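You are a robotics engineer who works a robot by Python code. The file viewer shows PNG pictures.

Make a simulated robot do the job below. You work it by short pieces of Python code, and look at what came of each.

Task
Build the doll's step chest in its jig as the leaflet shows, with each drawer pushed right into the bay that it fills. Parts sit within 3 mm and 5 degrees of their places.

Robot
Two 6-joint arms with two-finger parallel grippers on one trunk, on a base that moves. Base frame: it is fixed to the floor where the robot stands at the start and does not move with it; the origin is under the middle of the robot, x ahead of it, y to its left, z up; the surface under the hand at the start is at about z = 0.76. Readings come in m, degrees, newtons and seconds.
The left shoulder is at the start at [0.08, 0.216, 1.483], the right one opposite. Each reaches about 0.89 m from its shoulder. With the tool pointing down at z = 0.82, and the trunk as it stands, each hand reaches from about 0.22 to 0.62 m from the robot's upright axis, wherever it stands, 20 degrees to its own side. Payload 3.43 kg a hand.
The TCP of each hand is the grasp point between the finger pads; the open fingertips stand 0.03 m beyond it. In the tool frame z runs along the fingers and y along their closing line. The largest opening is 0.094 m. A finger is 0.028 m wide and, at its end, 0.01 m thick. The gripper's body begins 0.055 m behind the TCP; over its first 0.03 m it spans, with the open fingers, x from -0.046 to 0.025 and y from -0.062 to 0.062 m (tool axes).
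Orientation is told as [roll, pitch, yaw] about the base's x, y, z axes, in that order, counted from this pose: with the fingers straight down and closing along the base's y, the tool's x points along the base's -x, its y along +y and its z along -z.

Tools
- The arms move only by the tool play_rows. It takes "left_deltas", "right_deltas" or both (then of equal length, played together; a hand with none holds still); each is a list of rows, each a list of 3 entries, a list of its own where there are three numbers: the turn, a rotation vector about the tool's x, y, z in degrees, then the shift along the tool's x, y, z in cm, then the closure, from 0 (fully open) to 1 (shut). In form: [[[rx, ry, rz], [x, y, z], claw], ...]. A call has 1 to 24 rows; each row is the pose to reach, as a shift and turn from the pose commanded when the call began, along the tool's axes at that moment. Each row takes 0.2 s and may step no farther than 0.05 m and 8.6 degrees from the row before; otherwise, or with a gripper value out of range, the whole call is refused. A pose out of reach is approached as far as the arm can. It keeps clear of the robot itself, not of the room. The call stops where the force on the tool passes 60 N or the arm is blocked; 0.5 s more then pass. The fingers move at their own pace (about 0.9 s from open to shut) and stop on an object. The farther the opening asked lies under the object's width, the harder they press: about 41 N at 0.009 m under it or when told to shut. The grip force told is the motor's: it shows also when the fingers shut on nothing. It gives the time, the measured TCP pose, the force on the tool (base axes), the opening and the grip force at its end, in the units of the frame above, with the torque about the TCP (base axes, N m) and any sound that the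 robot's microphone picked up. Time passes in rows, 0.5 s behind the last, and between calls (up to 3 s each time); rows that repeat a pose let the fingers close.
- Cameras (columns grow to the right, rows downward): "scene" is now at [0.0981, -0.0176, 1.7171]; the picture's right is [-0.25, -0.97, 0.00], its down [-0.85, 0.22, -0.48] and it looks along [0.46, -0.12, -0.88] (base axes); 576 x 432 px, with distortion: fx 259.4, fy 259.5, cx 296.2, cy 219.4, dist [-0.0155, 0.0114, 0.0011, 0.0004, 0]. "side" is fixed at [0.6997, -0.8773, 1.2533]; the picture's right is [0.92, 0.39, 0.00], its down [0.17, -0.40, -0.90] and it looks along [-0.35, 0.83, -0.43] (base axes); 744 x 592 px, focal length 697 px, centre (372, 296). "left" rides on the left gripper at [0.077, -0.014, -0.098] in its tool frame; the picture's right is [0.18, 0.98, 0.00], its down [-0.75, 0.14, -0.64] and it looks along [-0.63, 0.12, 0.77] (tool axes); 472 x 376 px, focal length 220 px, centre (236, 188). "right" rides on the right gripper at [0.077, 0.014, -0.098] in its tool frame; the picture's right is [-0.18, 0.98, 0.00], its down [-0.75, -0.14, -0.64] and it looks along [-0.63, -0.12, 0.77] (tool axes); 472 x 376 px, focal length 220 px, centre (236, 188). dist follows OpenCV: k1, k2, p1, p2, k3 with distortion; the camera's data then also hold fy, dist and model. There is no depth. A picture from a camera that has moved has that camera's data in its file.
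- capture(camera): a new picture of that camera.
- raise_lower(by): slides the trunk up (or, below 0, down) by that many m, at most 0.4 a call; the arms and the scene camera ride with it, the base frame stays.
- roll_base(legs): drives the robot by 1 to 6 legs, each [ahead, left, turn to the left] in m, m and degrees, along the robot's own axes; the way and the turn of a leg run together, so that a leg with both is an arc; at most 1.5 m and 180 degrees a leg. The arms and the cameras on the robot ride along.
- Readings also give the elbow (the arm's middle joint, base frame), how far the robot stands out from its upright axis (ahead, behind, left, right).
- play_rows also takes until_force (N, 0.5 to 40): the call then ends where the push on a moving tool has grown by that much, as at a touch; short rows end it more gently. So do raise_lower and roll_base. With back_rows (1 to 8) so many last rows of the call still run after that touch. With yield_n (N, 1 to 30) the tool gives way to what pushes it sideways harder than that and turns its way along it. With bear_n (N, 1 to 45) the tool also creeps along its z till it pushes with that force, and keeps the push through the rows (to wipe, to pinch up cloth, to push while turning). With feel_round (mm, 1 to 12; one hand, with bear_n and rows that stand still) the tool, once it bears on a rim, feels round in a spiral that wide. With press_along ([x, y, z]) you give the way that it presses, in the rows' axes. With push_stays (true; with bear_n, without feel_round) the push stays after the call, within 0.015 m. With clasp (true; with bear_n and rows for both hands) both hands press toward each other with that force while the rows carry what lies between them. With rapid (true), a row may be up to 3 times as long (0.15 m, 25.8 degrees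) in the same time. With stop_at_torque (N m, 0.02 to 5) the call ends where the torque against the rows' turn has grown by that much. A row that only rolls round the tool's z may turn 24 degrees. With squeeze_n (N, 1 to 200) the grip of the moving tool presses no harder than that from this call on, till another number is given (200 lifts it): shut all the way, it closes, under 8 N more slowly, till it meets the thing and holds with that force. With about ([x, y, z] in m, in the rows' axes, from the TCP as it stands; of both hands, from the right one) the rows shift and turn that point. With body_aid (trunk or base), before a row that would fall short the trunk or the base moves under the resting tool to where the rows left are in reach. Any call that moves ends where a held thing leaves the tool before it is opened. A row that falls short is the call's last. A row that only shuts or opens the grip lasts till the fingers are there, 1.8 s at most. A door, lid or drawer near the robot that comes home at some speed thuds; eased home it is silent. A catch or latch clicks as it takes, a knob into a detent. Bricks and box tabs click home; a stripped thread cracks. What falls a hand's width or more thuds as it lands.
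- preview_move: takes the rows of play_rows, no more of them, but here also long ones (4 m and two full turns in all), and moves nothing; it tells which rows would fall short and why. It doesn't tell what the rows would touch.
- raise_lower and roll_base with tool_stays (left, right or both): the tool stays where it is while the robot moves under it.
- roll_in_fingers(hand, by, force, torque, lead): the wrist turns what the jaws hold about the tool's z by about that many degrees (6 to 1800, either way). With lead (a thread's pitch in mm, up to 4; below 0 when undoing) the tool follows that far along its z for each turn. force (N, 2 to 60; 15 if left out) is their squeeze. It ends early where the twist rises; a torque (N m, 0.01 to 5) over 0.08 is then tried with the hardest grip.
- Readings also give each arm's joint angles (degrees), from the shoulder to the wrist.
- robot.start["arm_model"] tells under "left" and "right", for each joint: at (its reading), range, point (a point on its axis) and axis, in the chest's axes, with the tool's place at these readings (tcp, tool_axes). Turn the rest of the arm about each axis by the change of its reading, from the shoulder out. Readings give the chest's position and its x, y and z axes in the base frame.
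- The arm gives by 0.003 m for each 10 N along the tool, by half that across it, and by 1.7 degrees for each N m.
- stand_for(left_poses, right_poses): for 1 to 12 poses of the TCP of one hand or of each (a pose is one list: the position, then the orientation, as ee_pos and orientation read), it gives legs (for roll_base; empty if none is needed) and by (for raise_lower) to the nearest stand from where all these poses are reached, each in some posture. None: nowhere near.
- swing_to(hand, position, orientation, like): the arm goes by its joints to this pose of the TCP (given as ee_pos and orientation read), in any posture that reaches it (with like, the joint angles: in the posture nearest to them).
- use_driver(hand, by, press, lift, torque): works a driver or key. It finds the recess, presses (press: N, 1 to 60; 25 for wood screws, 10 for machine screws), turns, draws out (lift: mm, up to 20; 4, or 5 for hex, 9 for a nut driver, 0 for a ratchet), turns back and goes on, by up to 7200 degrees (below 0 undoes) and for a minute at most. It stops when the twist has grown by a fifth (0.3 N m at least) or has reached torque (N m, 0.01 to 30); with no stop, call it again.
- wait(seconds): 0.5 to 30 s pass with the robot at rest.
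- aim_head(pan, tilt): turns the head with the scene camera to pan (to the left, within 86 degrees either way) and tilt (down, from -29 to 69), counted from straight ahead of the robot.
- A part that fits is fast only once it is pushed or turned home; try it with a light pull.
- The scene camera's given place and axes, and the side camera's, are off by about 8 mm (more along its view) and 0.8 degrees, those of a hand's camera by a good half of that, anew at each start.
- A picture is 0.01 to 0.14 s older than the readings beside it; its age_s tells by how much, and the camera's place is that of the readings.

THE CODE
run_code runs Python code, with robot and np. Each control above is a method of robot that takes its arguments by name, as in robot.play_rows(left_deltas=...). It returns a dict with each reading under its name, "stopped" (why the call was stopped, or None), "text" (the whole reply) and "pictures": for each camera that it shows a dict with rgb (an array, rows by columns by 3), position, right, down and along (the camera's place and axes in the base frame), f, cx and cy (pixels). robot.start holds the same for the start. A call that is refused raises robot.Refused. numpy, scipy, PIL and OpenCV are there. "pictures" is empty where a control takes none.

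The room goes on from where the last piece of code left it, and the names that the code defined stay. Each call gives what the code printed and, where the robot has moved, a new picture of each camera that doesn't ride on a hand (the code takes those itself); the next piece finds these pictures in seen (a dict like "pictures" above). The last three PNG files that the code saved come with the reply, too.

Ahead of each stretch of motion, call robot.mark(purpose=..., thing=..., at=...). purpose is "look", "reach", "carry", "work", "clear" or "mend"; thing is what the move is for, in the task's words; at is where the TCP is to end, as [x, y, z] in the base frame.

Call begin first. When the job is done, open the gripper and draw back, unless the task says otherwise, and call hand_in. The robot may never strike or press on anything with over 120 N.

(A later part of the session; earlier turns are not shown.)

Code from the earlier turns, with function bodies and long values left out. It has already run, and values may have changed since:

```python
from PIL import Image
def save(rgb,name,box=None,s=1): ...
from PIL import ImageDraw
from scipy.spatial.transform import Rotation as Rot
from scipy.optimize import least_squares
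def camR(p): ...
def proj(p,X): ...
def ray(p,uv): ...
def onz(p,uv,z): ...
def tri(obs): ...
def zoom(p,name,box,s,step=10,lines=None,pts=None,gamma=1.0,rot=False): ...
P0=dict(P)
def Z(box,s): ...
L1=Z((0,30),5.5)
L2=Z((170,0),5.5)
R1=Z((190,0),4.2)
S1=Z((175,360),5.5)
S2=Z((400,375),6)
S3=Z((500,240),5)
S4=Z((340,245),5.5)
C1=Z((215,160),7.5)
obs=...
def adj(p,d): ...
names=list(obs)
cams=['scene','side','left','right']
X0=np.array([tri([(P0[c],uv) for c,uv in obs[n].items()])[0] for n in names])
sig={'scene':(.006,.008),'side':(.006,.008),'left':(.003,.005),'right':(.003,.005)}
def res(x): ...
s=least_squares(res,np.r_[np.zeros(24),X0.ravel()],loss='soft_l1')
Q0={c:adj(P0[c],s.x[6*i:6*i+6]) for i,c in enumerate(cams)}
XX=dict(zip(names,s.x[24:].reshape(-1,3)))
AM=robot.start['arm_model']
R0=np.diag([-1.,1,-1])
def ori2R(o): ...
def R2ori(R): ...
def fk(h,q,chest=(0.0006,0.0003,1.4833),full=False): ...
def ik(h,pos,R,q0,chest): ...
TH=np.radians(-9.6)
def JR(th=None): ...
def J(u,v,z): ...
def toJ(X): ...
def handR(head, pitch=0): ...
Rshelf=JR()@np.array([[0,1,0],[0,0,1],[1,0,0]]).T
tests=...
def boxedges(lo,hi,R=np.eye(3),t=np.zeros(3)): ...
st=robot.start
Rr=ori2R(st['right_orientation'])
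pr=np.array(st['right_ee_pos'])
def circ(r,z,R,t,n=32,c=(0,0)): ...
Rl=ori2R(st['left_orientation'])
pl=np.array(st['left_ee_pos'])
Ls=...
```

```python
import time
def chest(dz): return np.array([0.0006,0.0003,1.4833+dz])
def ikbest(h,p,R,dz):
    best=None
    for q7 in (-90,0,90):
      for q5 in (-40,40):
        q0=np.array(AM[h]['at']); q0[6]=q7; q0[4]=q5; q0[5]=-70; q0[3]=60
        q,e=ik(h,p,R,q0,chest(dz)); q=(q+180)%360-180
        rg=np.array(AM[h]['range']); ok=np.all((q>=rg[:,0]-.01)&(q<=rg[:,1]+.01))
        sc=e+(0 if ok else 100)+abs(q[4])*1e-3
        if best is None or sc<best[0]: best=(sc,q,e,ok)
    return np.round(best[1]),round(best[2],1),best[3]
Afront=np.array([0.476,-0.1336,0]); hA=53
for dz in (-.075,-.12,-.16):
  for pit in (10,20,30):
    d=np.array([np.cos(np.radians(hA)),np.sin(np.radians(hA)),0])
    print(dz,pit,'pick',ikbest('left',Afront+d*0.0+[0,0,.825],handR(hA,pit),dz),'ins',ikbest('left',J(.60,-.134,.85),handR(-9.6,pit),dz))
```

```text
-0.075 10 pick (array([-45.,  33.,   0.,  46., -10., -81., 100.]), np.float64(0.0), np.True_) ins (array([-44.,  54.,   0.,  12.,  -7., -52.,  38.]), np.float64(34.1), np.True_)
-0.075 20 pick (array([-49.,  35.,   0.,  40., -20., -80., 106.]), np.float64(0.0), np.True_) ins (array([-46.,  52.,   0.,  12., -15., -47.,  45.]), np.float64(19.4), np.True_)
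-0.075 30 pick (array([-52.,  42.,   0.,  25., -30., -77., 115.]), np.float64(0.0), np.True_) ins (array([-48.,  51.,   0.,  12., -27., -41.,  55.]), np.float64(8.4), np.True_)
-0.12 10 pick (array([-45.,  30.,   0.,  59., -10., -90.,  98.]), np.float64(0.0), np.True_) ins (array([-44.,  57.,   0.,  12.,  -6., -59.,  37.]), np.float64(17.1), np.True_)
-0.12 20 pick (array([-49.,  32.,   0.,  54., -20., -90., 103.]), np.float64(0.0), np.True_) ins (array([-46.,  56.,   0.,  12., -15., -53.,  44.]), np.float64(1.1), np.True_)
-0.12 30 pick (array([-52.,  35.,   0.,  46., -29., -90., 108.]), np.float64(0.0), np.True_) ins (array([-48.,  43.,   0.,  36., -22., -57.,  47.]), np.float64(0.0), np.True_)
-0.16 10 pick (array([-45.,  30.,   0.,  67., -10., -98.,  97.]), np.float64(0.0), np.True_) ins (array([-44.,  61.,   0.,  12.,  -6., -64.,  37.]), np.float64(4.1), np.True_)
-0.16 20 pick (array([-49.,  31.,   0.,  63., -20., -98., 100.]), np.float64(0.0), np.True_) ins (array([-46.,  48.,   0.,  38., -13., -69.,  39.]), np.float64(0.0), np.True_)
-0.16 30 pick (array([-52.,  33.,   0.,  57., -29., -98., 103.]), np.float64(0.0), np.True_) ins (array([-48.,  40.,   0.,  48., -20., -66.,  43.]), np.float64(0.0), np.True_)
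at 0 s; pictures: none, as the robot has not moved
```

```python
lib=r'''
from scipy.ndimage import map_coordinates
def ext(poly,lo,hi,ax):
    # polygon in the two other axes, extruded along ax
    def mk(p,w):
        q=list(p); q.insert(ax,w); return q
    E=[];n=len(poly)
    for i in range(n):
        a,b=poly[i],poly[(i+1)%n]
        E+=[[mk(a,lo),mk(b,lo)],[mk(a,hi),mk(b,hi)],[mk(a,lo),mk(a,hi)]]
    return E
def bx(lo,hi): return ext([(lo[0],lo[1]),(hi[0],lo[1]),(hi[0],hi[1]),(lo[0],hi[1])],lo[2],hi[2],2)
def g_upright(m,n,tenon=True):
    D,t,ws,sd=m['D'],m['t'],m['ws'],m['sd']; zs=[m['z1'],m['z2'],m['z3']][:n]; H=zs[-1]+m['ztop']
    poly=[(0,0)];B=[((sd,-t/2,0),(D,t/2,H))];z0=0
    for z in zs:
        poly+=[(0,z-ws/2),(sd,z-ws/2),(sd,z+ws/2),(0,z+ws/2)]; B.append(((0,-t/2,z0),(sd+.002,t/2,z-ws/2))); z0=z+ws/2
    B.append(((0,-t/2,z0),(sd+.002,t/2,H)))
    poly+=[(0,H),(D,H),(D,0)]
    if tenon:
        a,b,d=m['ta'],m['tb'],m['td']; poly+=[(b,0),(b,-d),(a,-d),(a,0)]; B.append(((a,-t/2,-d),(b,t/2,.002)))
    return ext(poly,-t/2,t/2,1),B
def g_shelf(m,n):
    D,t,ws,sd,oh=m['Ds'],m['t'],m['wss'],m['sds'],m['oh']; ys=[0,m['v1']-m['vL'],m['v2']-m['vL'],m['v3']-m['vL']][:n+1]
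    poly=[(0,oh),(D,oh)];B=[((0,ys[-1]-oh,-t/2),(D-sd,oh,t/2))];y0=oh
    for y in ys:
        poly+=[(D,y+ws/2),(D-sd,y+ws/2),(D-sd,y-ws/2),(D,y-ws/2)]; B.append(((D-sd-.002,y+ws/2,-t/2),(D,y0,t/2))); y0=y-ws/2
    B.append(((D-sd-.002,ys[-1]-oh,-t/2),(D,y0,t/2)))
    poly+=[(D,ys[-1]-oh),(0,ys[-1]-oh)]
    return ext(poly,-t/2,t/2,2),B
DR={'A':('w3','h1'),'F':('w2','h1'),'B':('w1','h1'),'C':('w2','h2'),'D':('w1','h2'),'E':('w1','h3')}
def g_drawer(m,k):
    w,h=m[DR[k][0]],m[DR[k][1]];L=m['dL'];tw=m['dtw'];tf=m['dtf']
    E=bx((0,-w/2,0),(L,w/2,h)); r=[(tf,-w/2+tw),(L-tw,-w/2+tw),(L-tw,w/2-tw),(tf,w/2-tw)]
    E+=[[list(r[i])+[h],list(r[(i+1)%4])+[h]] for i in range(4)]
    return E,[((0,-w/2,0),(L,w/2,h)),((-.016,-.007,h/2-.007),(.001,.007,h/2+.007))]
def g_static(m):
    E=[];B=[]
    def add(lo,hi,e=True):
        B.append((lo,hi))
        if e: E.extend(bx(lo,hi))
    def rect(u0,u1,v0,v1,z):
        r=[(u0,v0,z),(u1,v0,z),(u1,v1,z),(u0,v1,z)]; E.extend([[r[i],r[(i+1)%4]] for i in range(4)])
    add((m['mu0'],m['mv0'],.76),(m['mu1'],m['mv1'],m['zm']),False); rect(m['mu0'],m['mu1'],m['mv0'],m['mv1'],m['zm'])
    add((m['ju0'],m['jv0'],m['zm']),(m['ju1'],m['jv1'],m['zj']))
    add((m['ru0'],m['rv0'],m['zm']),(m['ru1'],m['rv1'],m['zr']))
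    return E,B
def g_base(m):
    E=[];B=[];zb=m['zb']
    lo,hi=(m['bu0'],m['bv0'],.7895),(m['bu1'],m['bv1'],zb); B.append((lo,hi))
    def rect(u0,u1,v0,v1,z):
        r=[(u0,v0,z),(u1,v0,z),(u1,v1,z),(u0,v1,z)]; E.extend([[r[i],r[(i+1)%4]] for i in range(4)])
    rect(lo[0],hi[0],lo[1],hi[1],zb)
    for k in ('v1','v2','v3'): rect(m['oa'],m['ob'],m[k]-m['ow']/2,m[k]+m['ow']/2,zb)
    e,b=g_upright(m,3,False); o=np.array([m['uf'],m['vL'],zb])
    E+=list(np.array(e)+o); B+=[(np.array(l)+o,np.array(h)+o) for l,h in b]
    H=[zb+m[k]+m['ktop'] for k in ('z3','z2','z1')]; V=[m['vL']+m['kl']]+[m[k]-m['kr'] for k in ('v1','v2','v3')]
    poly=[(V[0],zb),(V[0],H[0]),(V[1],H[0]),(V[1],H[1]),(V[2],H[1]),(V[2],H[2]),(V[3],H[2]),(V[3],zb)]
    E+=ext(poly,m['ku0'],m['ku1'],0)
    for i in range(3): B.append(((m['ku0'],V[i+1],zb),(m['ku1'],V[0],H[i])))
    return E,B
def geom(m,name):
    if name=='static': r=g_static(m)
    elif name=='base': r=g_base(m)
    elif name[0]=='u': r=g_upright(m,{'uS':1,'uM':2,'uT':3}[name])
    elif name[0]=='s': r=g_shelf(m,{'sS':1,'sM':2,'sL':3}[name])
    else: r=g_drawer(m,name)
    return np.array(r[0],float),r[1]
def rv(v): return Rot.from_rotvec(v).as_matrix()
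def Rz(a): c,s=np.cos(a),np.sin(a); return np.array([[c,-s,0],[s,c,0],[0,0,1.]])
def six(m,key): return np.array([m[key+'.%d'%i] for i in range(6)])
def toolpose(m,im,h):
    d=six(m,im['pk']+h); return rv(d[3:])@im[h][1], im[h][0]+d[:3]
def objpose(m,im,name):
    # pose in the base frame
    Rj=Rz(m['th'])
    if name in('static','base'): return Rj,np.zeros(3)
    key=im['state'][name]; kind,Rn,tn=POSE[key]; d=six(m,key)
    R=rv(d[3:])@Rn; t=tn+d[:3]
    if kind=='mat': t=t+[0,0,m['zm']]
    if kind in('jig','mat'): return Rj@R,Rj@t
    Rt,tt=toolpose(m,im,kind); return Rt@R,tt+Rt@t
def camof(m,im):
    p=im['p'];c=im['cam'];q={k:v for k,v in p.items() if k!='rgb'};d=six(m,'cam'+c)
    if c in('left','right'):
        Rt,tt=toolpose(m,im,c); Rc,tc=HC[c]
        R=Rc@rv(d[3:]).T@Rt.T; pos=tt+Rt@(tc+d[:3])
    else:
        R=camR(p)@rv(d[3:]).T; pos=np.asarray(p['position'])+d[:3]
        if c=='scene': e=six(m,im['pk']+'scene'); R=R@rv(e[3:]).T; pos=pos+e[:3]
    q['right'],q['down'],q['along']=R; q['position']=pos; return q
def handboxes(w,pad=.002):
    B=[((-.025,-.052,-.105),(.025,.052,-.055)),((-.047,-.02,-.10),(-.02,.02,-.058)),((-.043,-.043,-.26),(.043,.043,-.10))]
    for s in(-1,1):
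        a,b=sorted((s*(w/2),s*(w/2+.011))); B.append(((-.014,a,0),(.014,b,.031)))
        a,b=sorted((s*(w/2),s*(w/2+.016))); B.append(((-.0155,a,-.056),(.0155,b,.003)))
    return [(np.array(l)-pad,np.array(h)+pad) for l,h in B]
def hits(o,X,R,t,lo,hi):
    o_=(o-t)@R; d=(X-t)@R-o_
    with np.errstate(all='ignore'):
        a=(np.array(lo)-o_)/d; b=(np.array(hi)-o_)/d
    t0=np.minimum(a,b).max(1); t1=np.maximum(a,b).min(1)
    return (t0<t1)&(t1>0)&(t0<1)
def visible(m,im,X,cam,G=None):
    o=cam['position']; vis=np.ones(len(X),bool)
    for name in ['static','base']+list(im['state']):
        R,t=objpose(m,im,name)
        for lo,hi in (G[name] if G else geom(m,name))[1]:
            vis&=~hits(o,X,R,t,np.array(lo)+.0003,np.array(hi)-.0003)
    for h in('left','right'):
        R,t=toolpose(m,im,h); B=handboxes(im[h+'w'])
        if im['cam']!=h: B=B+[((.03,-.035,-.13),(.10,.035,-.08))]
        for lo,hi in B: vis&=~hits(o,X,R,t,lo,hi)
        if im['cam']!=h:
            W=t-R[:,2]*.205
            for A,Bq,r in((W,im[h+'e'],.06),(im[h+'e'],im['chest']+[.08,.216 if h=='left' else -.216,0],.08)):
                z=Bq-A;L=np.linalg.norm(z);z=z/L;x=np.cross(z,[0,1,.3]);x/=np.linalg.norm(x)
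                vis&=~hits(o,X,np.array([x,np.cross(z,x),z]).T,A,(-r,-r,-r*.7),(r,r,L+r*.7))
    return vis
def samples(m,im,objs=None,step=3.,skip=1.8):
    cam=camof(m,im); H,W=im['p']['rgb'].shape[:2]; allo=['static','base']+list(im['state']); G={n:geom(m,n) for n in allo}; out=[]
    for name in (objs or allo):
        if name not in G: continue
        R,t=objpose(m,im,name); E=G[name][0]@R.T+t
        dep=(E-cam['position'])@cam['along']
        for i,e in enumerate(E):
            if dep[i].min()<.02: continue
            a,b=proj(cam,e); L=np.linalg.norm(b-a)
            if L<2*skip+.3 or L>3000: continue
            n=max(1,int((L-2*skip)/step)+1); s=(np.linspace(skip,L-skip,n) if n>1 else np.array([L/2]))/L
            s=s*dep[i,0]/(s*dep[i,0]+(1-s)*dep[i,1])
            nr=np.array([a[1]-b[1],b[0]-a[0]])/L
            for k in s: out.append((name,i,k,e[0]+k*(e[1]-e[0]),nr))
    if not out: return [],None,None,cam
    X=np.array([o[3] for o in out]); uv=proj(cam,X); N=np.array([o[4] for o in out])
    ok=(uv[:,0]>3)&(uv[:,0]<W-3)&(uv[:,1]>3)&(uv[:,1]<H-3)
    idx=np.where(ok)[0]; idx=idx[visible(m,im,X[idx],cam,G)]
    return [out[i] for i in idx],uv[idx],N[idx],cam
def measure(m,im,rng=2.,objs=None,thr=6.):
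    S,uv,N,cam=samples(m,im,objs)
    if not S: im['obs']={}; return
    img=im['p']['rgb'].astype(float); ds=np.arange(-rng-1.5,rng+1.51,.25); T=np.stack([N[:,1],-N[:,0]],1); prof=0
    for a in(-1,0,1):
        q=uv[:,None,:]+N[:,None,:]*ds[None,:,None]+T[:,None,:]*a-.5
        prof=prof+np.stack([map_coordinates(img[...,c],[q[...,1],q[...,0]],order=1,mode='nearest') for c in range(3)],-1)/3
    g=np.linalg.norm(prof[:,4:]-prof[:,:-4],axis=-1)/np.sqrt(3); dg=ds[2:-2]
    # distance to the nearest other visible edge sample (parallel), to keep thin faces apart
    obs={}
    from scipy.spatial import cKDTree
    tree=cKDTree(uv); nb=tree.query_ball_point(uv,rng*2+2.5)
    for j,s in enumerate(S):
        gj=g[j]; pk=[i for i in range(2,len(dg)-2) if gj[i]>=gj[i-1] and gj[i]>gj[i+1] and gj[i]>thr and abs(dg[i])<=rng]
        if not pk: continue
        i=max(pk,key=lambda i:gj[i]*np.exp(-(dg[i]/rng)**2*1.5))
        lo,hi=max(i-4,0),min(i+5,len(dg)); w=np.clip(gj[lo:hi]-.55*gj[i],0,None); d=(w@dg[lo:hi])/w.sum()
        oth=[(uv[k]-uv[j])@N[j] for k in nb[j] if (S[k][0],S[k][1])!=(s[0],s[1]) and abs(N[k]@N[j])>.9]
        wt=min(1,gj[i]/25)**.5
        if oth:
            oth=np.array(oth)
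            if np.abs(oth-d).min()<abs(d)-.15: continue
            if np.abs(oth).min()<1.6: wt*=.3
        obs.setdefault(s[0],[]).append((s[1],s[2],*(uv[j]+N[j]*d),*N[j],wt))
    for k in obs:
        o=np.array(obs[k]); cnt=np.bincount(o[:,0].astype(int))[o[:,0].astype(int)]
        o[:,6]*=1/np.sqrt(1+cnt/5.); obs[k]=o
    im['obs']=obs
def imres(m,im,G):
    cam=camof(m,im); r=[]
    for name,o in im['obs'].items():
        R,t=objpose(m,im,name)
        if name not in G: G[name]=geom(m,name)
        E=G[name][0][o[:,0].astype(int)]; X=(E[:,0]+(E[:,1]-E[:,0])*o[:,1:2])@R.T+t
        r.append(((proj(cam,X)-o[:,2:4])*o[:,4:6]).sum(1))
    return np.concatenate(r) if r else np.zeros(0)
def uses(im,k):
    if '.' not in k: return True
    b=k.split('.')[0]
    if b.startswith('cam'): return b=='cam'+im['cam']
    if b in POSE: return any(im['state'].get(n)==b for n in im['obs'])
    if b==im['pk']+im['cam']: return True
    return any(b==im['pk']+POSE[im['state'][n]][0] for n in im['obs'] if n in im['state'])
SPX={'scene':.45,'side':.3,'left':.3,'right':.3}
def fit(ims,free=None,rngs=(2.5,1.8,1.3),objs=None,verbose=True,its=2,remeasure=None):
    global COV
    keys=[k for k in M if PRI[k][1]>0 and (free is None or free(k))]
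    for rng in rngs:
        for im in (ims if remeasure is None else remeasure): measure(M,im,rng,objs)
        for it in range(its):
            n=len(keys); A=np.diag([1/PRI[k][1]**2 for k in keys]); b=np.array([-(M[k]-PRI[k][0])/PRI[k][1]**2 for k in keys])
            G0={}; GG={}
            for im in ims:
                r=imres(M,im,G0)
                if not len(r): continue
                w=np.concatenate([o[:,6] for o in im['obs'].values()])/SPX[im['cam']]; w=w/np.sqrt(1+(r/(.3*rng))**2)
                cols=[i for i,k in enumerate(keys) if uses(im,k)]; Jm=np.zeros((len(r),len(cols)))
                for c,i in enumerate(cols):
                    k=keys[i]; m=dict(M); m[k]+=1e-5
                    Jm[:,c]=(imres(m,im,G0 if '.' in k else GG.setdefault(k,{}))-r)/1e-5
                Jm*=w[:,None]; A[np.ix_(cols,cols)]+=Jm.T@Jm; b[cols]-=Jm.T@(r*w)
            dx=np.linalg.solve(A,b)
            for k,d in zip(keys,dx): M[k]+=d
    C=np.linalg.inv(A); COV=(keys,C)
    for k,s in zip(keys,np.sqrt(np.diag(C))): SD[k]=s
    if verbose:
        for im in (ims if remeasure is None else remeasure):
            r=imres(M,im,{}); print(im['name'],len(r),round(float(np.median(np.abs(r)))*1.48,2) if len(r) else None,end='; ')
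        print()
def par(k,v,s): M[k]=float(v); PRI[k]=(float(v),float(s))
def par6(k,s):
    for i in range(6): par(k+'.%d'%i,0,s[i])
def newpose(key,kind,R,t,s): POSE[key]=(kind,np.array(R,float),np.array(t,float)); par6(key,s)
def show(im,name,box,s,objs=None,gamma=.8,wire=True,step=10):
    pts=None
    zoom(im['p'],name,box,s,gamma=gamma,step=step)
    if wire:
        S,uv,N,cam=samples(M,im,objs,step=1.3,skip=.2); I=Image.open(name); d=ImageDraw.Draw(I)
        for q in (uv if S else []):
            x,y=(q[0]-box[0])*s,(q[1]-box[1])*s; d.rectangle([x-.5,y-.5,x+.5,y+.5],fill=(0,255,0))
        I.save(name)
def rep(pre=None):
    print('; '.join('%s %.2f(%.2f)'%(k,M[k]*1000,SD.get(k,0)*1000) for k in M if '.' not in k))
def rep6(key):
    d=six(M,key); s=np.array([SD.get(key+'.%d'%i,0) for i in range(6)]); f=np.array([1000]*3+[57.3]*3)
    print(key,np.round(d*f,2),'sd',np.round(s*f,2), ('at',np.round((POSE[key][2]+d[:3])*1000,2)) if key in POSE else '')
'''
open('lib.py','w').write(lib); exec(lib)
M={};PRI={};POSE={};SD={};IMS=[]
for k,v in dict(th=TH,zm=.775,mu0=.3805,mu1=.7292,mv0=-.402,mv1=.2526,ju0=.6084,ju1=.7195,jv0=-.2015,jv1=.0508,zj=.7894,ru0=.635,ru1=.711,rv0=-.382,rv1=-.226,zr=.789,
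  zb=.800,bu0=.6194,bu1=.707,bv0=-.1887,bv1=.0373,v1=-.033,v2=-.0976,v3=-.1704,vL=.0215,oa=.640,ob=.680,ow=.006,uf=.624,D=.072,t=.005,ws=.006,sd=.036,z1=.052,z2=.096,z3=.133,ztop=.011,
  ktop=.011,kl=.003,kr=.006,ku0=.696,ku1=.701,ta=.0165,tb=.0555,td=.01,Ds=.071,wss=.006,sds=.036,oh=.013,w1=.047,w2=.056,w3=.066,h1=.047,h2=.039,h3=.033,dL=.069,dtw=.003,dtf=.005).items(): par(k,v,.005)
PRI['th']=(TH,.02)
HC={}
for h in('left','right'):
    Rt=ori2R(st[h+'_orientation']); print(h,camR(P0[h])@Rt,(P0[h]['position']-np.array(st[h+'_ee_pos']))@Rt)
```

```text
left [[ 0.1817  0.9834  0.0007]
 [-0.7527  0.1395 -0.6435]
 [-0.6329  0.1163  0.7655]] [ 0.0763 -0.0144 -0.0981]
right [[-0.1845  0.9828  0.0018]
 [-0.7524 -0.1401 -0.6437]
 [-0.6324 -0.1201  0.7653]] [ 0.0771  0.0144 -0.0973]
at 0 s; pictures: none, as the robot has not moved
```

```python
for c in('left','right'):
    r=robot.capture(camera=c); print(r['text'],r['taken']); p=r['pictures'][c]; print(p['position'],p['along'],np.abs(p['rgb'].astype(float)-P0[c]['rgb']).mean())
print(robot.start['text'][:300])
```

```text
taken 
[ 0.4514 -0.0828  1.1811] [ 0.6315  0.1163 -0.7665] 13.940001803101334
taken 
[ 0.3001 -0.4153  1.1179] [ 0.6311 -0.1188 -0.7666] 2.661616104700084
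clock: 0.0
left_ee_pos: [0.5275, -0.0684, 1.0829]
left_orientation: [0.0, 0.1, 0.0]
left_ft_force: [0.6, 0.0, 0.4]
left_moment: [-0.04, 0.0, -0.01]
left_width: 0.0941
left_finger_force: 0.1
left_joint angles: [-32.4, 32.1, 0.0, 81.5, 0.0, -113.6, 32.4]
left_elbow: [0.2658, 0.0945, 1.1963]
right_ee_p
at 0 s; pictures: none, as the robot has not moved
```

```python
def orth(R): U,S,Vt=np.linalg.svd(np.array(R,float)); return U@Vt
for h,sg in(('left',1),('right',-1)):
    al=np.array([-.6326,sg*.118,.7655]); al/=np.linalg.norm(al); rt=np.cross([0,0,-1.],al)*1; rt=rt/np.linalg.norm(rt); rt*=np.sign(rt[1])
    HC[h]=(np.array([rt,np.cross(al,rt),al]),np.array([.077,-sg*.0143,-.098])); print(HC[h])
par6('camscene',[.006]*3+[.009]*3); par6('camside',[.008]*3+[.009]*3); par6('camleft',[.003]*3+[.006]*3); par6('camright',[.003]*3+[.006]*3)
STATE={}
def setmat(k,c1,c2,c3,c4):  # front corners c1,c2; back c3,c4
    f=(toJ(XX[c1])+toJ(XX[c2]))/2; b=(toJ(XX[c3])+toJ(XX[c4]))/2 if c4 else None
    d=(b-f) if c4 else toJ(XX[c3])-toJ(XX[c2])
    newpose(k+'0','mat',Rz(np.arctan2(d[1],d[0])),[f[0],f[1],0],[.003,.003,1e-4,1e-4,1e-4,.05]); STATE[k]=k+'0'
setmat('A','A1','A4','A2','A3');setmat('B','B1','B2','B3','B4');setmat('C','C1','C2','C3',None);setmat('D','D1','D2','D3','D4');setmat('E','E1','E4','E2','E3');setmat('F','F2','F3','F1','F4')
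for k,v in(('uT',-.305),('uM',-.3605),('uS',-.2495)):
    newpose(k+'0','jig',np.eye(3),[.644,v,.789],[.002,.002,.002,.02,.003,.01]); STATE[k]=k+'0'
Rsh0=np.array([[0,0,-1],[-1,0,0],[0,1,0]]).T  # depth down, shelf y toward -u
for k,u,v in(('sL',.3905+.013,-.3587),('sM',.4279+.013,-.2489),('sS',.4598+.013,-.3036)):
    newpose(k+'0','jig',Rsh0,[u,v,.8455],[.003,.002,.002,.02,.003,.02]); STATE[k]=k+'0'
print(np.linalg.det(Rsh0))
LAST=robot.start; NP=[0]
def grab(cams=('side','left','right'),n=3,tag=None):
    r=LAST; pk='p%d'%NP[0]; NP[0]+=1; out={}
    for h in('left','right'): par6(pk+h,[.0004]*3+[.001]*3)
    par6(pk+'scene',[.0006]*3+[.001]*3)
    for c in cams:
        ps=[robot.capture(camera=c)['pictures'][c] for i in range(n)]
        p=dict(ps[-1]); p['rgb']=np.mean([q['rgb'] for q in ps],0).round().astype(np.uint8)
        im=dict(name=pk+c,pk=pk,cam=c,p=p,state=dict(STATE),chest=np.array(r['chest position']),obs={})
        for h in('left','right'):
            im[h]=(np.array(r[h+'_ee_pos'],float),ori2R(r[h+'_orientation'])); im[h+'w']=r[h+'_width']; im[h+'e']=np.array(r[h+'_elbow'])
        IMS.append(im); out[c]=im
    return out
I0=grab(('scene','side','left','right'))
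for i,c in enumerate(cams):
    d=s.x[6*i:6*i+6]
    if c in('scene','side'):
        for j in range(6): M['cam%s.%d'%(c,j)]=d[j]
    else:
        Rt=I0[c][c][1]; Rn=camR(Q0[c])@Rt; dd=np.r_[(Q0[c]['position']-I0[c][c][0])@Rt-HC[c][1],Rot.from_matrix((HC[c][0].T@Rn).T).as_rotvec()]
        for j in range(6): M['cam%s.%d'%(c,j)]=dd[j]
show(I0['side'],'a.png',(400,230,700,592),3.6)
show(I0['left'],'b.png',(0,0,400,220),3.6)
show(I0['side'],'c.png',(175,330,475,592),4)
```

```text
(array([[ 0.1834,  0.983 ,  0.    ],
       [-0.7525,  0.1404, -0.6435],
       [-0.6326,  0.118 ,  0.7655]]), array([ 0.077 , -0.0143, -0.098 ]))
(array([[-0.1834,  0.983 ,  0.    ],
       [-0.7525, -0.1404, -0.6435],
       [-0.6326, -0.118 ,  0.7655]]), array([ 0.077 ,  0.0143, -0.098 ]))
1.0
at 0 s; pictures: a.png, b.png, c.png
```

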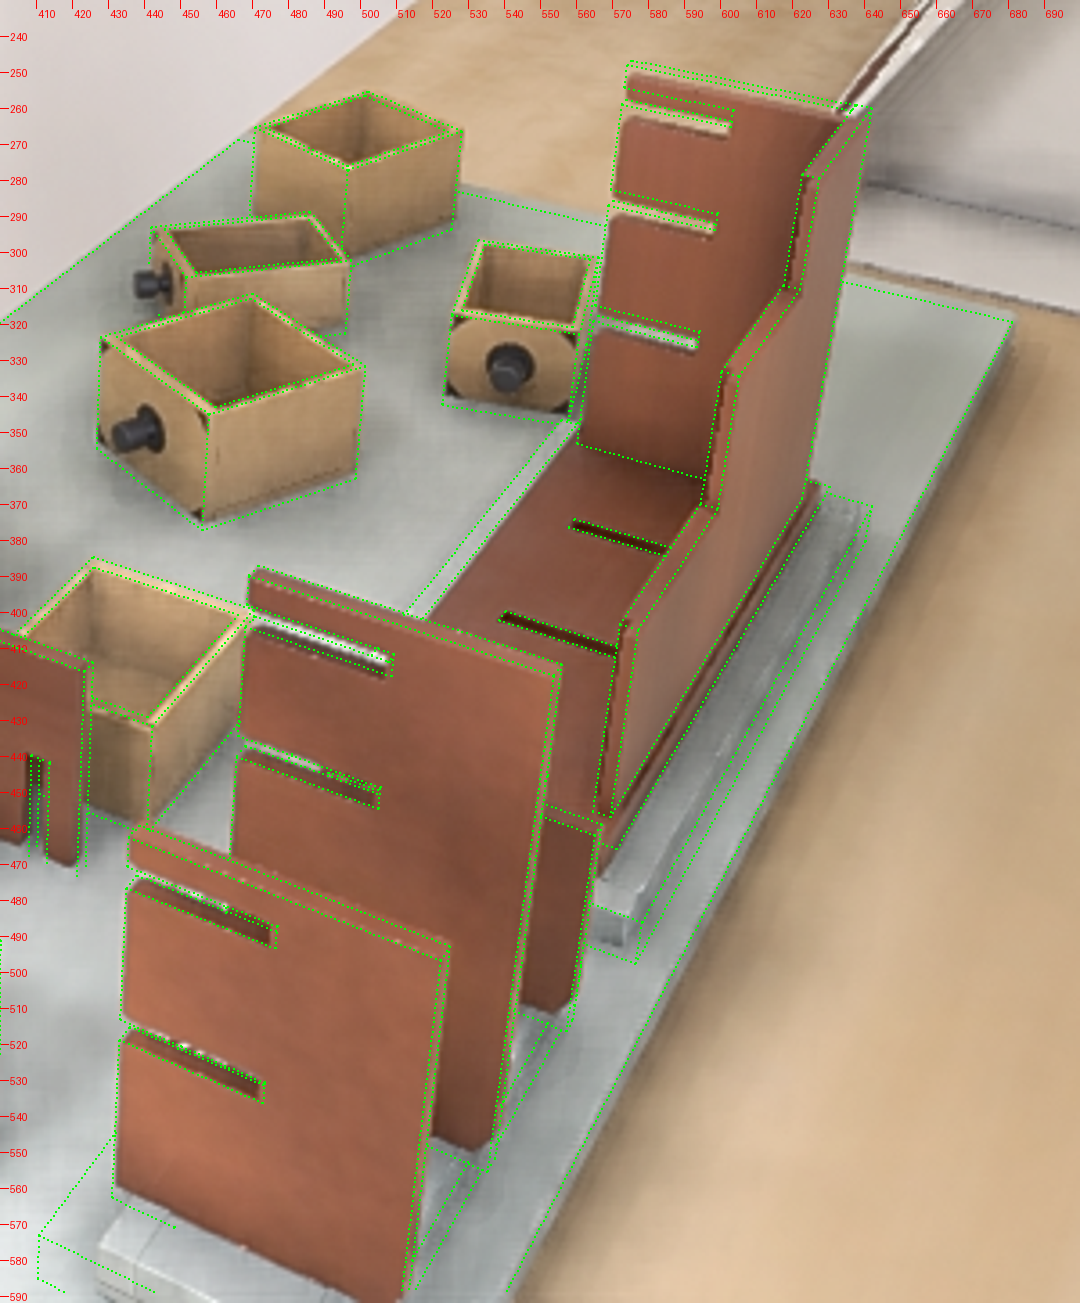

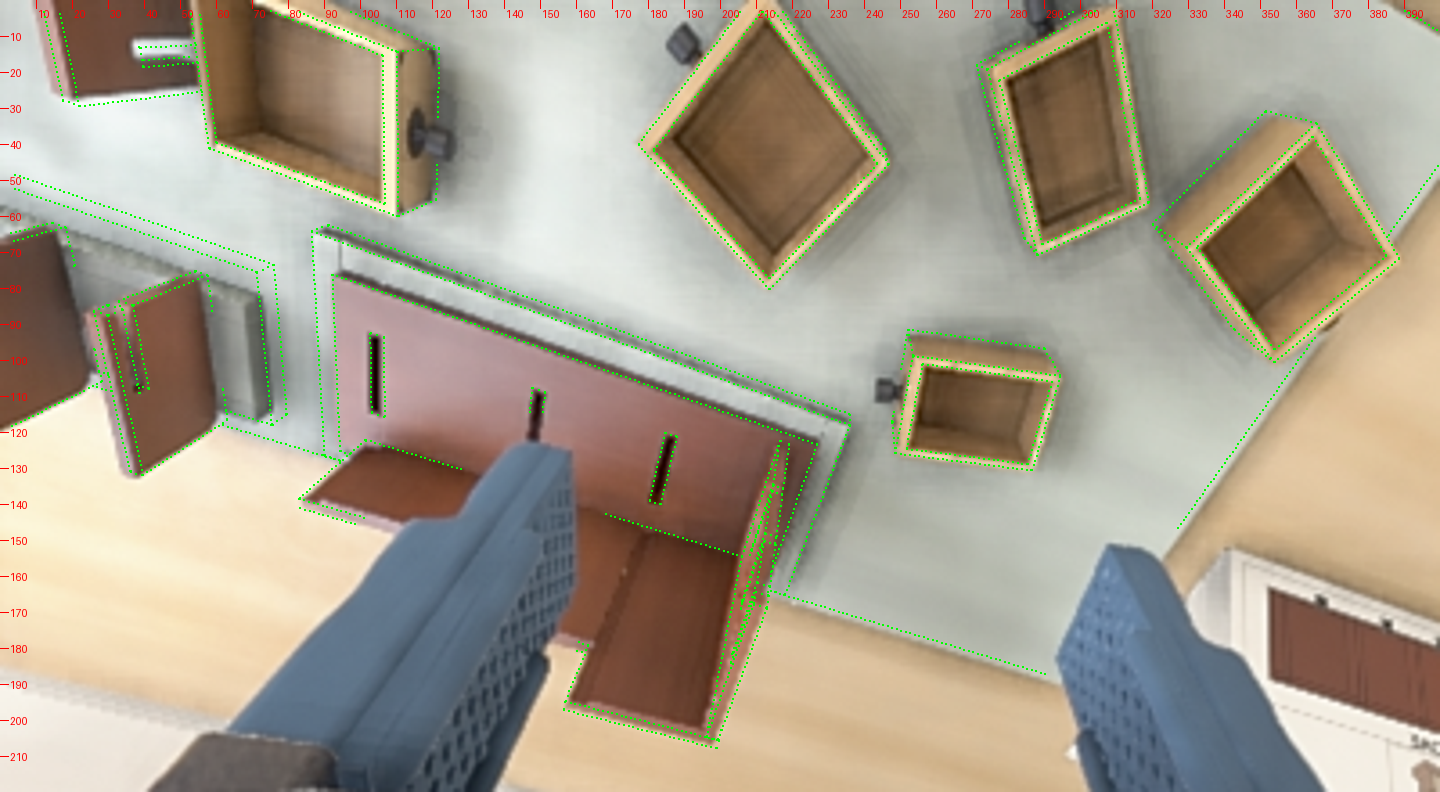

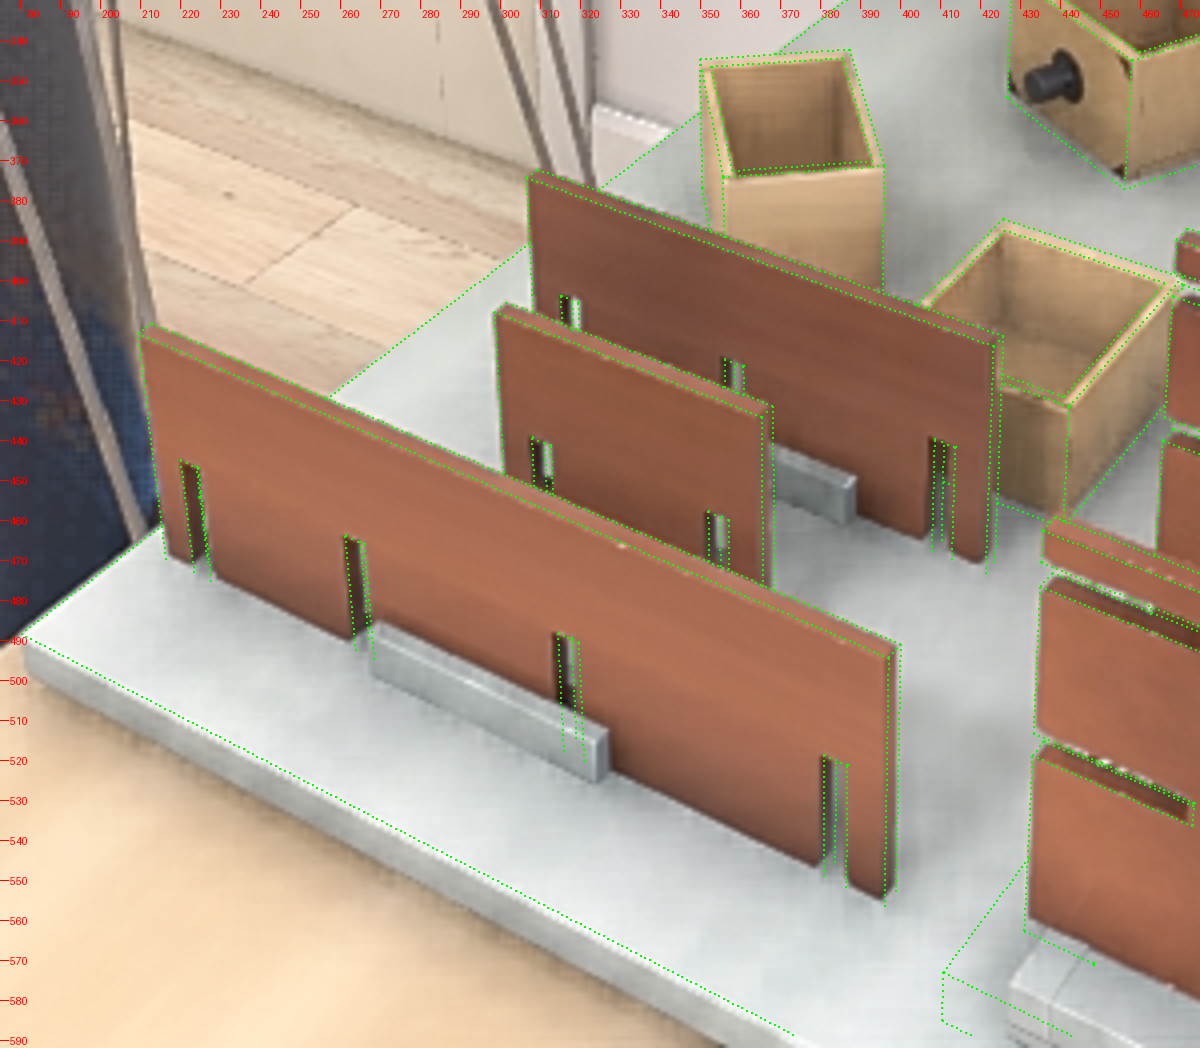

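```python
lib=lib.replace("""    add((m['ru0'],m['rv0'],m['zm']),(m['ru1'],m['rv1'],m['zr']))""","""    add((m['ru0'],m['rv0'],m['zm']),(m['ru1'],m['rv1'],m['zr']))
    for v in(-.3587,-.3036,-.2489): add((.467,v-.008,.776),(.533,v+.008,.7915),False)""")
exec(lib)
for k,v in dict(zm=.777,ru0=.647,ru1=.712,rv0=-.379,rv1=-.229,zr=.790,ju1=.714,z1=.050,z2=.094,z3=.131,h1=.045,h2=.037,h3=.031,Ds=.069,D=.071,w1=.046,w2=.055,w3=.066,dL=.068,ow=.0055,mu0=.379,mv0=-.404,oh=.012).items(): par(k,v,.005)
for k in('uT','uM','uS'): POSE[k+'0'][2][2]=.7905
t0=time.time(); fit(IMS,rngs=(3,2,1.5,1.3)); print(time.time()-t0); rep()
for k in ['camscene','camside','camleft','camright']+list(POSE): rep6(k)
show(I0['side'],'a.png',(400,230,700,592),3.6)
show(I0['left'],'b.png',(0,0,400,220),3.6)
show(I0['right'],'c.png',(190,0,472,290),4.2)
```

```text
p0scene 375 0.31; p0side 2437 0.28; p0left 1286 0.18; p0right 907 0.24; 
14.31796407699585
th -170.03(2.62); zm 775.53(0.78); mu0 380.20(0.78); mu1 728.69(0.80); mv0 -404.58(0.81); mv1 253.32(1.29); ju0 607.51(0.68); ju1 714.32(0.80); jv0 -200.64(0.64); jv1 50.66(0.89); zj 786.92(0.79); ru0 649.24(0.71); ru1 712.07(0.81); rv0 -379.69(0.82); rv1 -229.55(0.65); zr 791.34(0.81); zb 797.46(0.76); bu0 619.16(0.69); bu1 706.60(0.77); bv0 -188.72(0.69); bv1 38.90(0.89); v1 -33.02(0.73); v2 -96.93(0.66); v3 -170.62(0.63); vL 20.79(0.80); oa 640.02(5.00); ob 680.02(5.00); ow 5.56(0.23); uf 624.32(0.68); D 71.78(0.22); t 5.72(0.08); ws 5.40(0.16); sd 34.35(0.17); z1 49.34(0.19); z2 93.70(0.30); z3 130.08(0.37); ztop 12.07(0.15); ktop 11.34(0.27); kl 3.89(1.05); kr 3.05(0.34); ku0 694.38(0.75); ku1 700.58(0.75); ta 16.52(5.00); tb 55.49(5.00); td 10.00(5.00); Ds 68.89(0.29); wss 6.76(0.13); sds 34.22(0.25); oh 12.84(0.10); w1 46.56(0.17); w2 56.49(0.19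); w3 66.41(0.26); h1 44.19(0.20); h2 36.24(0.18); h3 27.93(0.41); dL 69.05(0.20); dtw 2.95(0.06); dtf 5.17(0.10)
camscene [ 2.98 -4.08 -1.59 -0.03 -0.16 -0.09] sd [4.22 4.26 4.06 0.24 0.26 0.2 ] 
camside [ 1.34 -7.97  0.   -0.35  0.3   0.14] sd [2.44 2.31 1.31 0.03 0.05 0.15] 
camleft [-0.63 -0.07  1.51  0.05  0.37 -0.26] sd [0.97 1.44 1.14 0.08 0.1  0.16] 
camright [-1.67  0.66 -0.45  0.58  0.44  0.32] sd [1.39 1.13 1.09 0.09 0.1  0.16] 
A0 [-0.8  -0.55  0.01 -0.    0.   -0.2 ] sd [0.67 0.7  0.09 0.01 0.01 0.18] ('at', array([490.87, -52.9 ,   0.01]))
B0 [-0.83 -1.01  0.03  0.    0.    0.75] sd [0.73 0.64 0.09 0.01 0.01 0.19] ('at', array([ 424.74, -124.52,    0.03]))
C0 [-0.42 -0.18  0.03 -0.   -0.   -0.04] sd [0.66 0.62 0.09 0.01 0.01 0.2 ] ('at', array([ 552.35, -156.42,    0.03]))
D0 [-1.39  0.29  0.02 -0.    0.    0.28] sd [0.68 0.89 0.09 0.01 0.01 0.27] ('at', array([580.21,  68.19,   0.02]))
E0 [-1.9   1.69 -0.01 -0.    0.   -1.36] sd [0.72 0.89 0.1  0.01 0.01 0.25] ('at', array([435.97,  66.91,  -0.01]))
F0 [-1.01  0.68  0.    0.   -0.    0.14] sd [0.71 1.2  0.1  0.01 0.01 0.27] ('at', array([476.05, 224.03,   0.  ]))
uT0 [0.46 0.71 0.87 1.04 0.2  0.27] sd [0.71 0.7  0.8  0.19 0.11 0.24] ('at', array([ 644.46, -304.29,  791.37]))
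uM0 [0.26 1.32 0.86 0.8  0.2  0.38] sd [0.72 0.79 0.84 0.19 0.12 0.25] ('at', array([ 644.26, -359.18,  791.36]))
uS0 [ 0.53 -0.03  0.76 -0.26 -0.07  0.04] sd [0.71 0.65 0.79 0.27 0.15 0.22] ('at', array([ 644.53, -249.53,  791.26]))
sL0 [ 0.24 -0.64 -0.23  0.07 -0.02 -0.07] sd [0.77 0.75 0.77 0.19 0.09 0.08] ('at', array([ 403.74, -359.34,  845.27]))
sM0 [-0.22 -0.53 -0.52 -0.22 -0.03 -0.09] sd [0.71 0.64 0.75 0.18 0.11 0.1 ] ('at', array([ 440.68, -249.43,  844.98]))
sS0 [ 0.04 -0.94 -0.27 -0.09 -0.04 -0.12] sd [0.69 0.69 0.76 0.27 0.14 0.19] ('at', array([ 472.84, -304.54,  845.23]))
at 0 s; pictures: a.png, b.png, c.png
```

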